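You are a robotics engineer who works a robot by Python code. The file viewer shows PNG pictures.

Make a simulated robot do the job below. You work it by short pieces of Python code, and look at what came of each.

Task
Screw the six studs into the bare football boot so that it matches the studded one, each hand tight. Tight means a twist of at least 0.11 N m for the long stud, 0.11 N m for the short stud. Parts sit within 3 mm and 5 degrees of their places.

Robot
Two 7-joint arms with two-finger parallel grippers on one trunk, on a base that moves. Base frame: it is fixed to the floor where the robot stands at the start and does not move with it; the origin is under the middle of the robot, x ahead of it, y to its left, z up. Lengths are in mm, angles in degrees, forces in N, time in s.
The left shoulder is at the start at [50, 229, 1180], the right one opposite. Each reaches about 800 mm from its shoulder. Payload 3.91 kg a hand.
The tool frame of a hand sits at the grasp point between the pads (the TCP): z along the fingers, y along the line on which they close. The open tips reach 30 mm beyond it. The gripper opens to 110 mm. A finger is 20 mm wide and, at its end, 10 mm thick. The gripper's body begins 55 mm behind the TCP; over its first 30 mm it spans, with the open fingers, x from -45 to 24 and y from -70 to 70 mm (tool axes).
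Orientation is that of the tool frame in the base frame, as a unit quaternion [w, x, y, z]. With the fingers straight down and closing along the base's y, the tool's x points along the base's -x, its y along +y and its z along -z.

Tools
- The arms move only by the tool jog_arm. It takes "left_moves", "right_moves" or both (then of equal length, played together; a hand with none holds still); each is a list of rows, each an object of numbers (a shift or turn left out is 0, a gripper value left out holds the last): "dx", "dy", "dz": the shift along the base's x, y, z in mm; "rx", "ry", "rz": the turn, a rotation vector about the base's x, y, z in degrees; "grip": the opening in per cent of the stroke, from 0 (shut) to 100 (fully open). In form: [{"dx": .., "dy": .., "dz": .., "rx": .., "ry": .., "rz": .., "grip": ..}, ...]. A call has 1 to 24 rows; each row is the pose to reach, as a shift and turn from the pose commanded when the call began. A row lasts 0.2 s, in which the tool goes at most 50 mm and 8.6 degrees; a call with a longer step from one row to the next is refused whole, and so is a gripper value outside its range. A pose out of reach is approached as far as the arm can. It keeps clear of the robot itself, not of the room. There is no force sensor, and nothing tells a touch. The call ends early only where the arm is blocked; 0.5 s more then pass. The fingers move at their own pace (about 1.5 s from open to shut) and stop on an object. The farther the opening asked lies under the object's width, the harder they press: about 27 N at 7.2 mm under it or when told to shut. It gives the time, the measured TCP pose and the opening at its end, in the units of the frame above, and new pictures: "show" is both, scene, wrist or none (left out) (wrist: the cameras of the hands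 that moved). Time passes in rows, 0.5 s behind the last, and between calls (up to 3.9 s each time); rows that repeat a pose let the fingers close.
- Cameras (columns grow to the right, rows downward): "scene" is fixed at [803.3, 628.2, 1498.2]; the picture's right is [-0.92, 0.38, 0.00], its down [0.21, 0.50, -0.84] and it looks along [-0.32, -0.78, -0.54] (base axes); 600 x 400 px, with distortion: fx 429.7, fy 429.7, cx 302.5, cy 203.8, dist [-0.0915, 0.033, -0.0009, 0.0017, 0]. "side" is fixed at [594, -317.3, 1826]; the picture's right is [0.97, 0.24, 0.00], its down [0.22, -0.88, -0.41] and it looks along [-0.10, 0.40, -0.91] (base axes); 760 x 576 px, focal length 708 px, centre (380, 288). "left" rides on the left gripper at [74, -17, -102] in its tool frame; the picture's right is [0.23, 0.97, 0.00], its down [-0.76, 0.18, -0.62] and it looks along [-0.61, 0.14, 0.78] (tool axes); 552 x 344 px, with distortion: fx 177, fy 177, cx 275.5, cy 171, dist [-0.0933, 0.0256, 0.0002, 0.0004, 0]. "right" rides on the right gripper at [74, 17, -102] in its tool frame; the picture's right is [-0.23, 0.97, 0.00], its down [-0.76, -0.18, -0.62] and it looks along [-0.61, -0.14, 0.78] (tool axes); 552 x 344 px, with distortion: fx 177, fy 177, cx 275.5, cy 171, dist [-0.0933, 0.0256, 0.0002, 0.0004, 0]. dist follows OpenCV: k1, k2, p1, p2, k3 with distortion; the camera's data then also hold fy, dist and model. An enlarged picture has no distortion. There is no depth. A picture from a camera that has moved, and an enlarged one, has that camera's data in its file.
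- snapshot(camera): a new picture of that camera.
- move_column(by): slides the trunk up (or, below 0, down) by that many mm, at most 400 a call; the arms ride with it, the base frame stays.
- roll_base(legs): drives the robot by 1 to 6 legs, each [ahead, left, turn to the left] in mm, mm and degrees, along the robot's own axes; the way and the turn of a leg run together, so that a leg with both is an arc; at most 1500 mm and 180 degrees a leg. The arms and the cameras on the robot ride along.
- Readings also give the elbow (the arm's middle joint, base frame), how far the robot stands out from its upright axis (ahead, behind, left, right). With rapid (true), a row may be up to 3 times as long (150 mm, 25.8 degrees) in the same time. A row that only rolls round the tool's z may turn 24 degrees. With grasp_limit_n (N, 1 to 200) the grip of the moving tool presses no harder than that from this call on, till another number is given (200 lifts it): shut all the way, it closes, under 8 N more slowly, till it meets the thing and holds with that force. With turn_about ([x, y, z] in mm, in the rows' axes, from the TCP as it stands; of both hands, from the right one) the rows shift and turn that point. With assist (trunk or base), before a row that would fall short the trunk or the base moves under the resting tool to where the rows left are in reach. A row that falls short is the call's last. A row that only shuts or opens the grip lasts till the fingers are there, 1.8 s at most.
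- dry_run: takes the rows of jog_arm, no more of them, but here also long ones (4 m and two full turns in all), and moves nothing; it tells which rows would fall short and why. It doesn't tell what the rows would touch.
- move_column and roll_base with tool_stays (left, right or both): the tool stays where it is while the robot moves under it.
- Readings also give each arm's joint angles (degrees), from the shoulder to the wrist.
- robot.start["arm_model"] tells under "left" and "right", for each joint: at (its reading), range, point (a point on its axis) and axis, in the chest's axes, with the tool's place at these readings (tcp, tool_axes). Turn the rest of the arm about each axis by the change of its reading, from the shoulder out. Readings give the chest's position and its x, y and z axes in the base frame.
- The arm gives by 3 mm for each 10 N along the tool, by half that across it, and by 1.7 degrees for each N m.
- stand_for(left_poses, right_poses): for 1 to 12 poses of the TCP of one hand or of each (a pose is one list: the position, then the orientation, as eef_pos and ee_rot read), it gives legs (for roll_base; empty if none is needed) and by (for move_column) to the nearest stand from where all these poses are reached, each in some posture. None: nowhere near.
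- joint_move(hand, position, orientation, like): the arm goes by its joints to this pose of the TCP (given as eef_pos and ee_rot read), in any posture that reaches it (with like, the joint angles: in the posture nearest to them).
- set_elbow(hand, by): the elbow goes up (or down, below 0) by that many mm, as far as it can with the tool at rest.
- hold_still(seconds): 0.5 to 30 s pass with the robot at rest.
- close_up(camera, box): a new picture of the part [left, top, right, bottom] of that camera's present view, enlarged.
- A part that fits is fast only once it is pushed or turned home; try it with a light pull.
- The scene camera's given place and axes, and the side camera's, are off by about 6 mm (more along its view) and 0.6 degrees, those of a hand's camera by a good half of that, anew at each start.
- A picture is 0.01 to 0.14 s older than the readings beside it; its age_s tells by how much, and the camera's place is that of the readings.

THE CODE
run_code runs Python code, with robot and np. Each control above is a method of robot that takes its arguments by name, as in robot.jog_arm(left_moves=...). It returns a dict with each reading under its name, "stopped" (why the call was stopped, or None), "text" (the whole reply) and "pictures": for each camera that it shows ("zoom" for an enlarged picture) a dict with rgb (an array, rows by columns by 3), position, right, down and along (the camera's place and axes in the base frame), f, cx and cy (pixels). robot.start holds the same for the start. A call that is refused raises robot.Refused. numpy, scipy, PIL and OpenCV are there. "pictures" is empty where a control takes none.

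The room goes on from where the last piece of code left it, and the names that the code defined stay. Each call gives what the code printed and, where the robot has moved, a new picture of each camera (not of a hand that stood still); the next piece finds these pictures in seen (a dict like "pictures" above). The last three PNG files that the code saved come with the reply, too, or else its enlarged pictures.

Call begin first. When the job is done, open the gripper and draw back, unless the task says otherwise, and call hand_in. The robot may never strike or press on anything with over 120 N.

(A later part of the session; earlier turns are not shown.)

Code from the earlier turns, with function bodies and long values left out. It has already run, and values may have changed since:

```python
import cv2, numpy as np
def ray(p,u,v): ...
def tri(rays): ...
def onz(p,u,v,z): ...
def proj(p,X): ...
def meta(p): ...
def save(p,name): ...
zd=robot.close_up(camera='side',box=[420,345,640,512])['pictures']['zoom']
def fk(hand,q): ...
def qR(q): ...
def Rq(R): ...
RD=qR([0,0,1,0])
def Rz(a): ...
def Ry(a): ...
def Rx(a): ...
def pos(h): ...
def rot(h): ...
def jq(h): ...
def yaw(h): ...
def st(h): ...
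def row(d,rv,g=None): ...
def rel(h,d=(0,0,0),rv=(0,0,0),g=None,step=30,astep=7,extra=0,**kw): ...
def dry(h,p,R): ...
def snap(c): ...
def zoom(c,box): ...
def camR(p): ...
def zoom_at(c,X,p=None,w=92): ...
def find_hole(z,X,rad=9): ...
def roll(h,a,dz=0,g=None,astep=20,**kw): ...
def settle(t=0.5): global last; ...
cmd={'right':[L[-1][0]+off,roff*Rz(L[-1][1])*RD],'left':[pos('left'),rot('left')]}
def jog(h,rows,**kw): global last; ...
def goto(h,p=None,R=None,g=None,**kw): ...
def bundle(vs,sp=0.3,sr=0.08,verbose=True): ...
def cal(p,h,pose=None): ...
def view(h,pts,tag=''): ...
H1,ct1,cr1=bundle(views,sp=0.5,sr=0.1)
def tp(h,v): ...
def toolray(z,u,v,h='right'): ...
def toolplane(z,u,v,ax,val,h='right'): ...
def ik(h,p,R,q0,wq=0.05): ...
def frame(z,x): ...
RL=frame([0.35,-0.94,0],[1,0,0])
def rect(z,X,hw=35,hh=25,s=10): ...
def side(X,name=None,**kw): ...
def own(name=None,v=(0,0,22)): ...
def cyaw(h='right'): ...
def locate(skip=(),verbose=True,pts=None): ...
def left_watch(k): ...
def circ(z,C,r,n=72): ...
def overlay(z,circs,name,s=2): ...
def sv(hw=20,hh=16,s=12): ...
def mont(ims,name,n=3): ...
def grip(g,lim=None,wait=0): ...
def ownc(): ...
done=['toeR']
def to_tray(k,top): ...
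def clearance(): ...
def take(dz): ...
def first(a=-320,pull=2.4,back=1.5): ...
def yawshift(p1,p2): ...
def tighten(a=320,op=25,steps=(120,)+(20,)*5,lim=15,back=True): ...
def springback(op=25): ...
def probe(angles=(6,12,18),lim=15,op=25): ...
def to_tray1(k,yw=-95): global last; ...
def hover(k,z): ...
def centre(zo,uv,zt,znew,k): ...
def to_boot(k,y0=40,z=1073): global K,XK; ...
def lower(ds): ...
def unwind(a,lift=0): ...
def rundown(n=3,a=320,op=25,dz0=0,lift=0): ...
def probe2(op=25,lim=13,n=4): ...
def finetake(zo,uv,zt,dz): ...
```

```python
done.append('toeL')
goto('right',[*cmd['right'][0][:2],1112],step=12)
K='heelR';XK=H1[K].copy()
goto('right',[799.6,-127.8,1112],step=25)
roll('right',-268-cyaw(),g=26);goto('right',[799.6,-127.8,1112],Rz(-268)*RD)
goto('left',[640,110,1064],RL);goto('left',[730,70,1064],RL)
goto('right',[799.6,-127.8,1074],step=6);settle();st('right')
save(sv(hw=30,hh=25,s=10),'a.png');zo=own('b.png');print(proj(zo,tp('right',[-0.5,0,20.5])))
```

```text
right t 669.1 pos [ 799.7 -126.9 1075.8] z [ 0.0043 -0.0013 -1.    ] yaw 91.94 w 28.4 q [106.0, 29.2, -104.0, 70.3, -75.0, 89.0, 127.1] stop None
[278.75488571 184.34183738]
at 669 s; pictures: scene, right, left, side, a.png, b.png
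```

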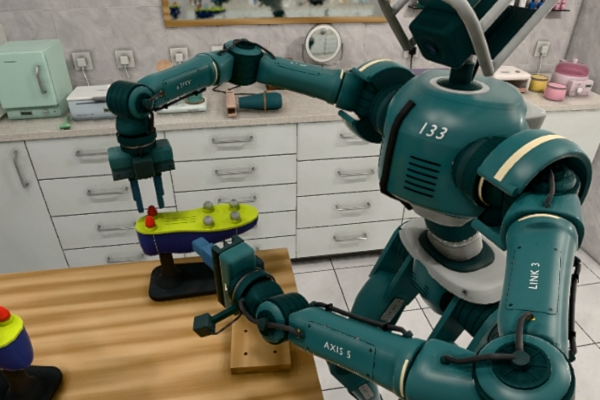

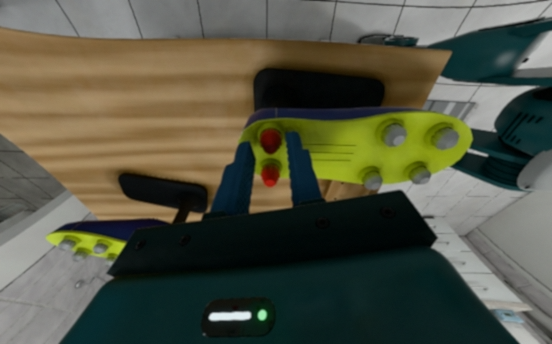

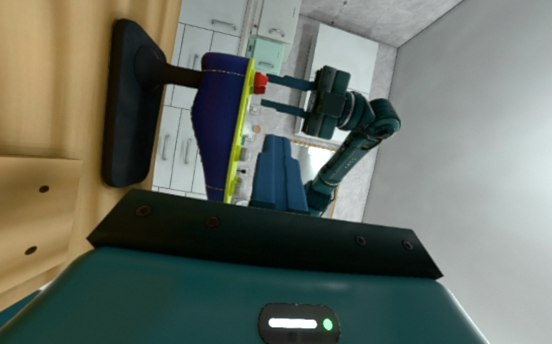

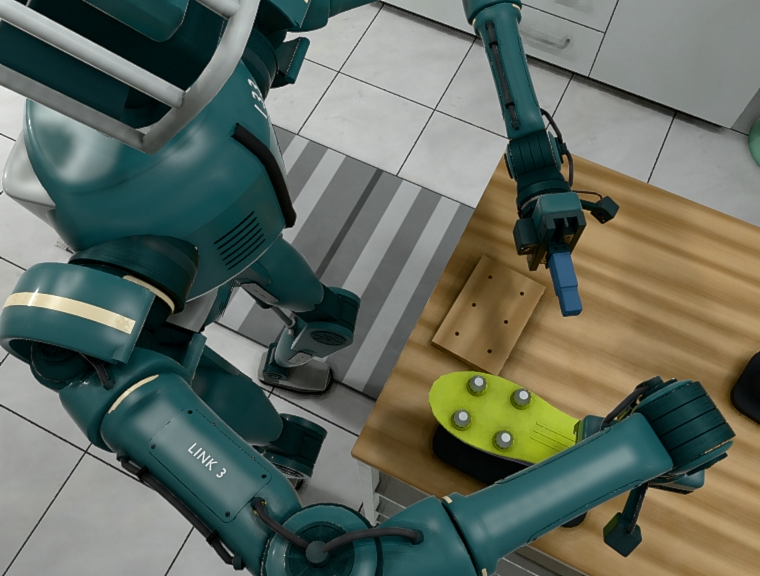

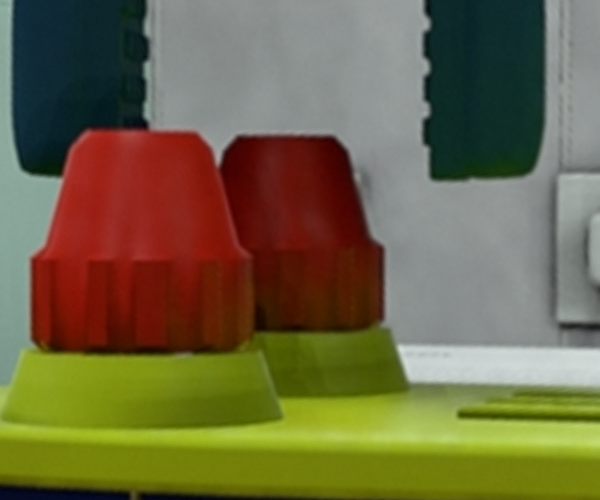

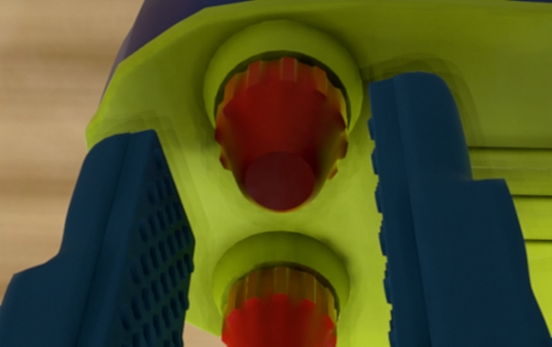

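```python
rel('right',[0,0,-12.6],step=3);b=ownc()
probe2(op=25,n=5);save(np.hstack([b,ownc()]),'b.png');st('right')
```

```text
probe: j7 spring 0.3 image [-0.1  -0.49 -0.2 ] 38 -> 0.12 Nm
probe: j7 spring 0.7 image [ 0.27 -0.62 -0.62] 49 -> 0.36 Nm
right t 674.8 pos [ 801.9 -128.6 1062.6] z [ 0.0058  0.0024 -1.    ] yaw 81.97 w 27.2 q [106.5, 29.0, -107.0, 70.6, -73.6, 86.4, 136.7] stop None
at 675 s; pictures: scene, right, side, a.png, b.png
```

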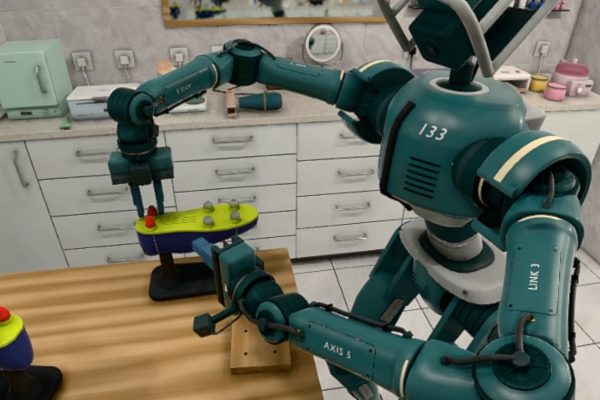

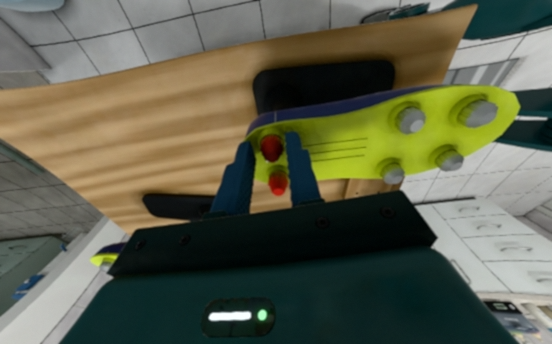

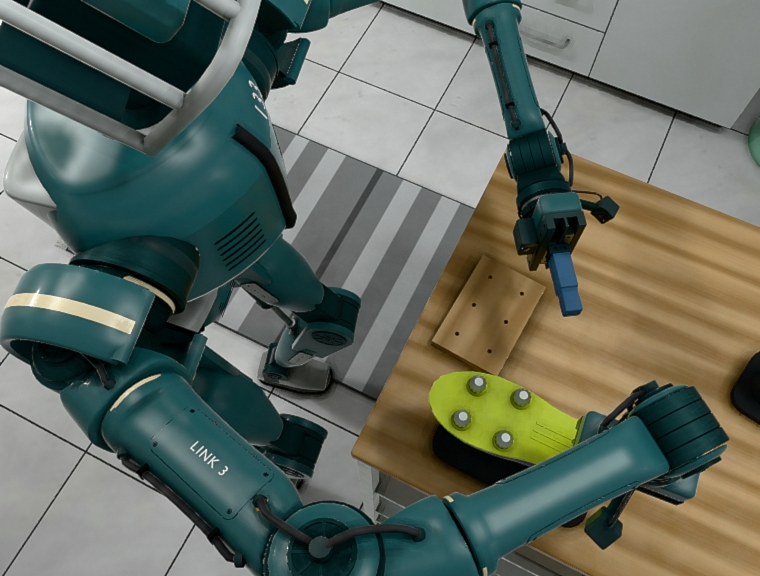

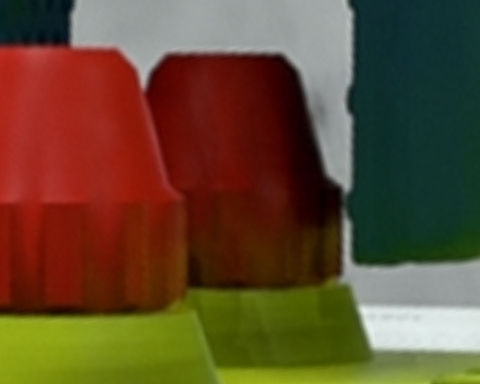

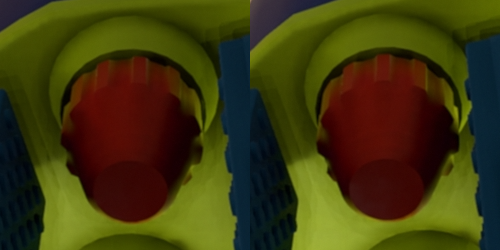

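```python
goto('right',[*cmd['right'][0][:2],1150],step=10)
roll('right',-20-cyaw(),g=100)
goto('right',[560,-230,1220],Rz(-20)*RD)
goto('left',[720,200,1064],RL);settle()
p=cal(snap('left'),'left');z=cal(zoom_at('left',[722,-85,1040],p,w=150),'left');save(rect(z,[722,-85,1040],hw=125,hh=35,s=5),'a.png')
goto('left',[620,380,1120],RL,g=100);settle(1.5);st('left');st('right')
zf1=zoom('side',[420,345,640,512]);zf2=zoom('scene',[125,180,275,280])
save(np.hstack([zd['rgb'],zf1['rgb']]),'b.png');save(zf2,'c.png')
```

```text
left t 687.9 pos [ 620.2  380.9 1121.4] z [ 0.3506 -0.9365  0.0028] yaw -159.45 w 109.7 q [108.5, 99.2, -119.1, 109.7, -0.5, 57.9, -10.9] stop None
right t 687.9 pos [ 558.4 -231.1 1220.3] z [ 7.0e-04  3.9e-03 -1.0e+00] yaw -19.81 w 109.6 q [126.9, 66.8, -87.8, 115.7, -59.0, 114.8, -104.3] stop None
at 688 s; pictures: scene, right, left, side, a.png, b.png, c.png
```

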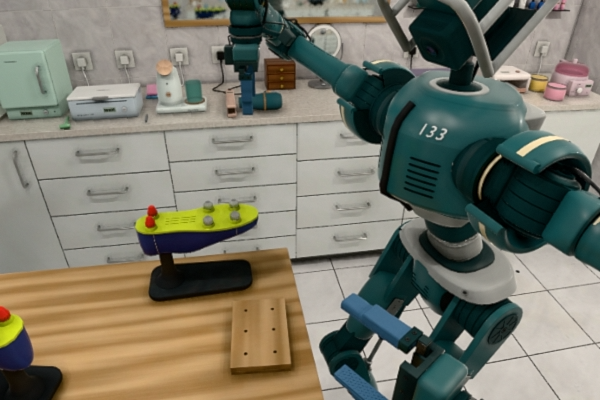

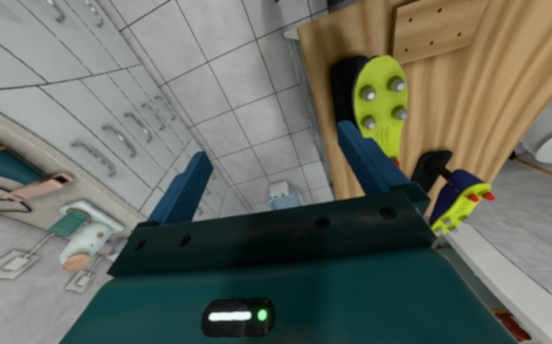

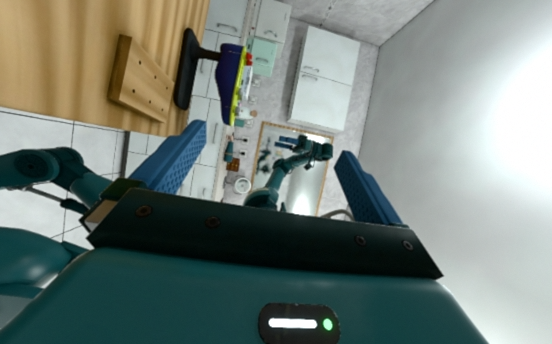

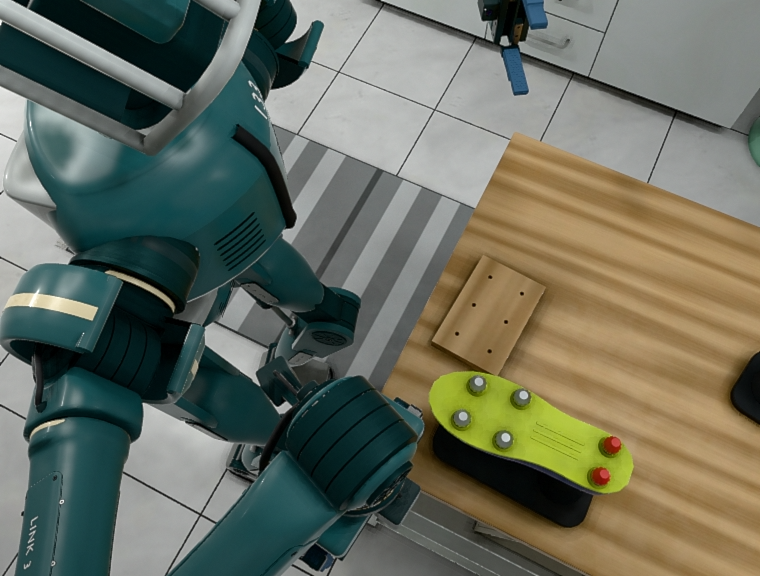

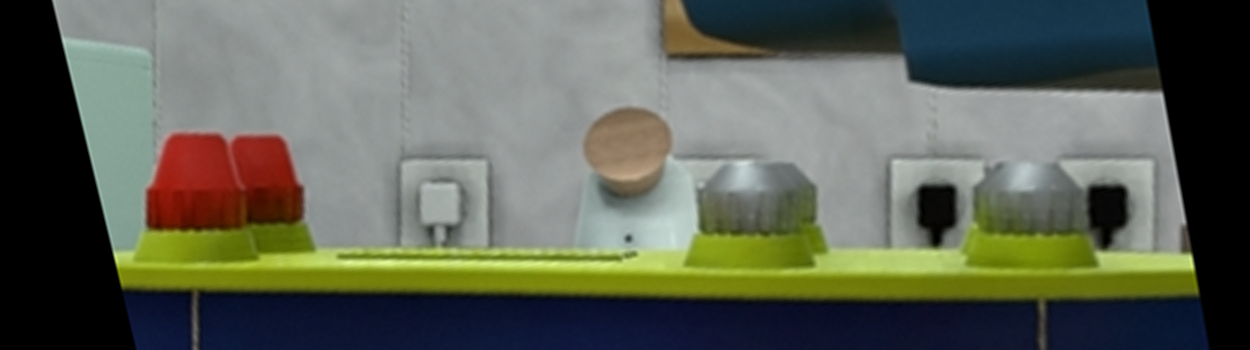

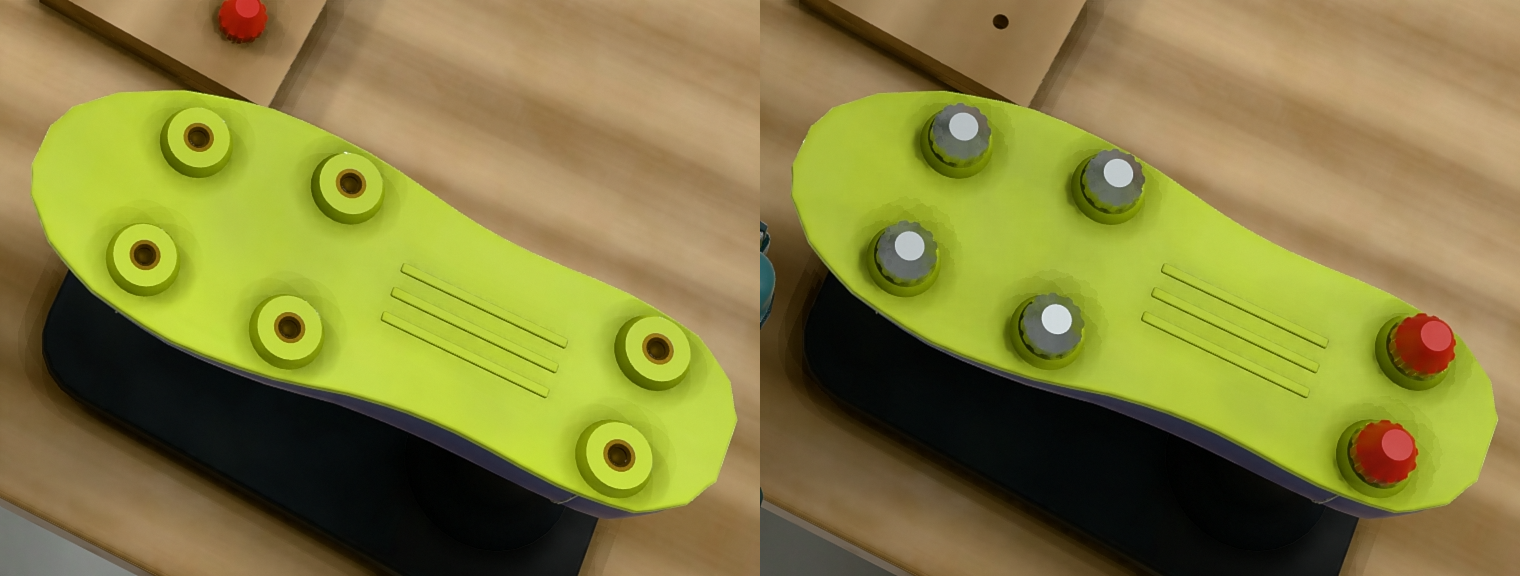

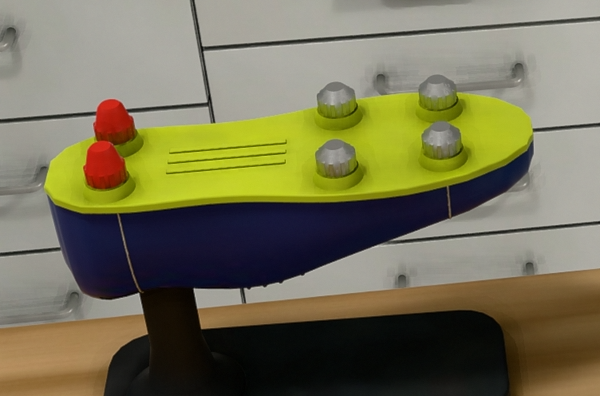

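Request:
hand_in()

```text
Handed in.
```

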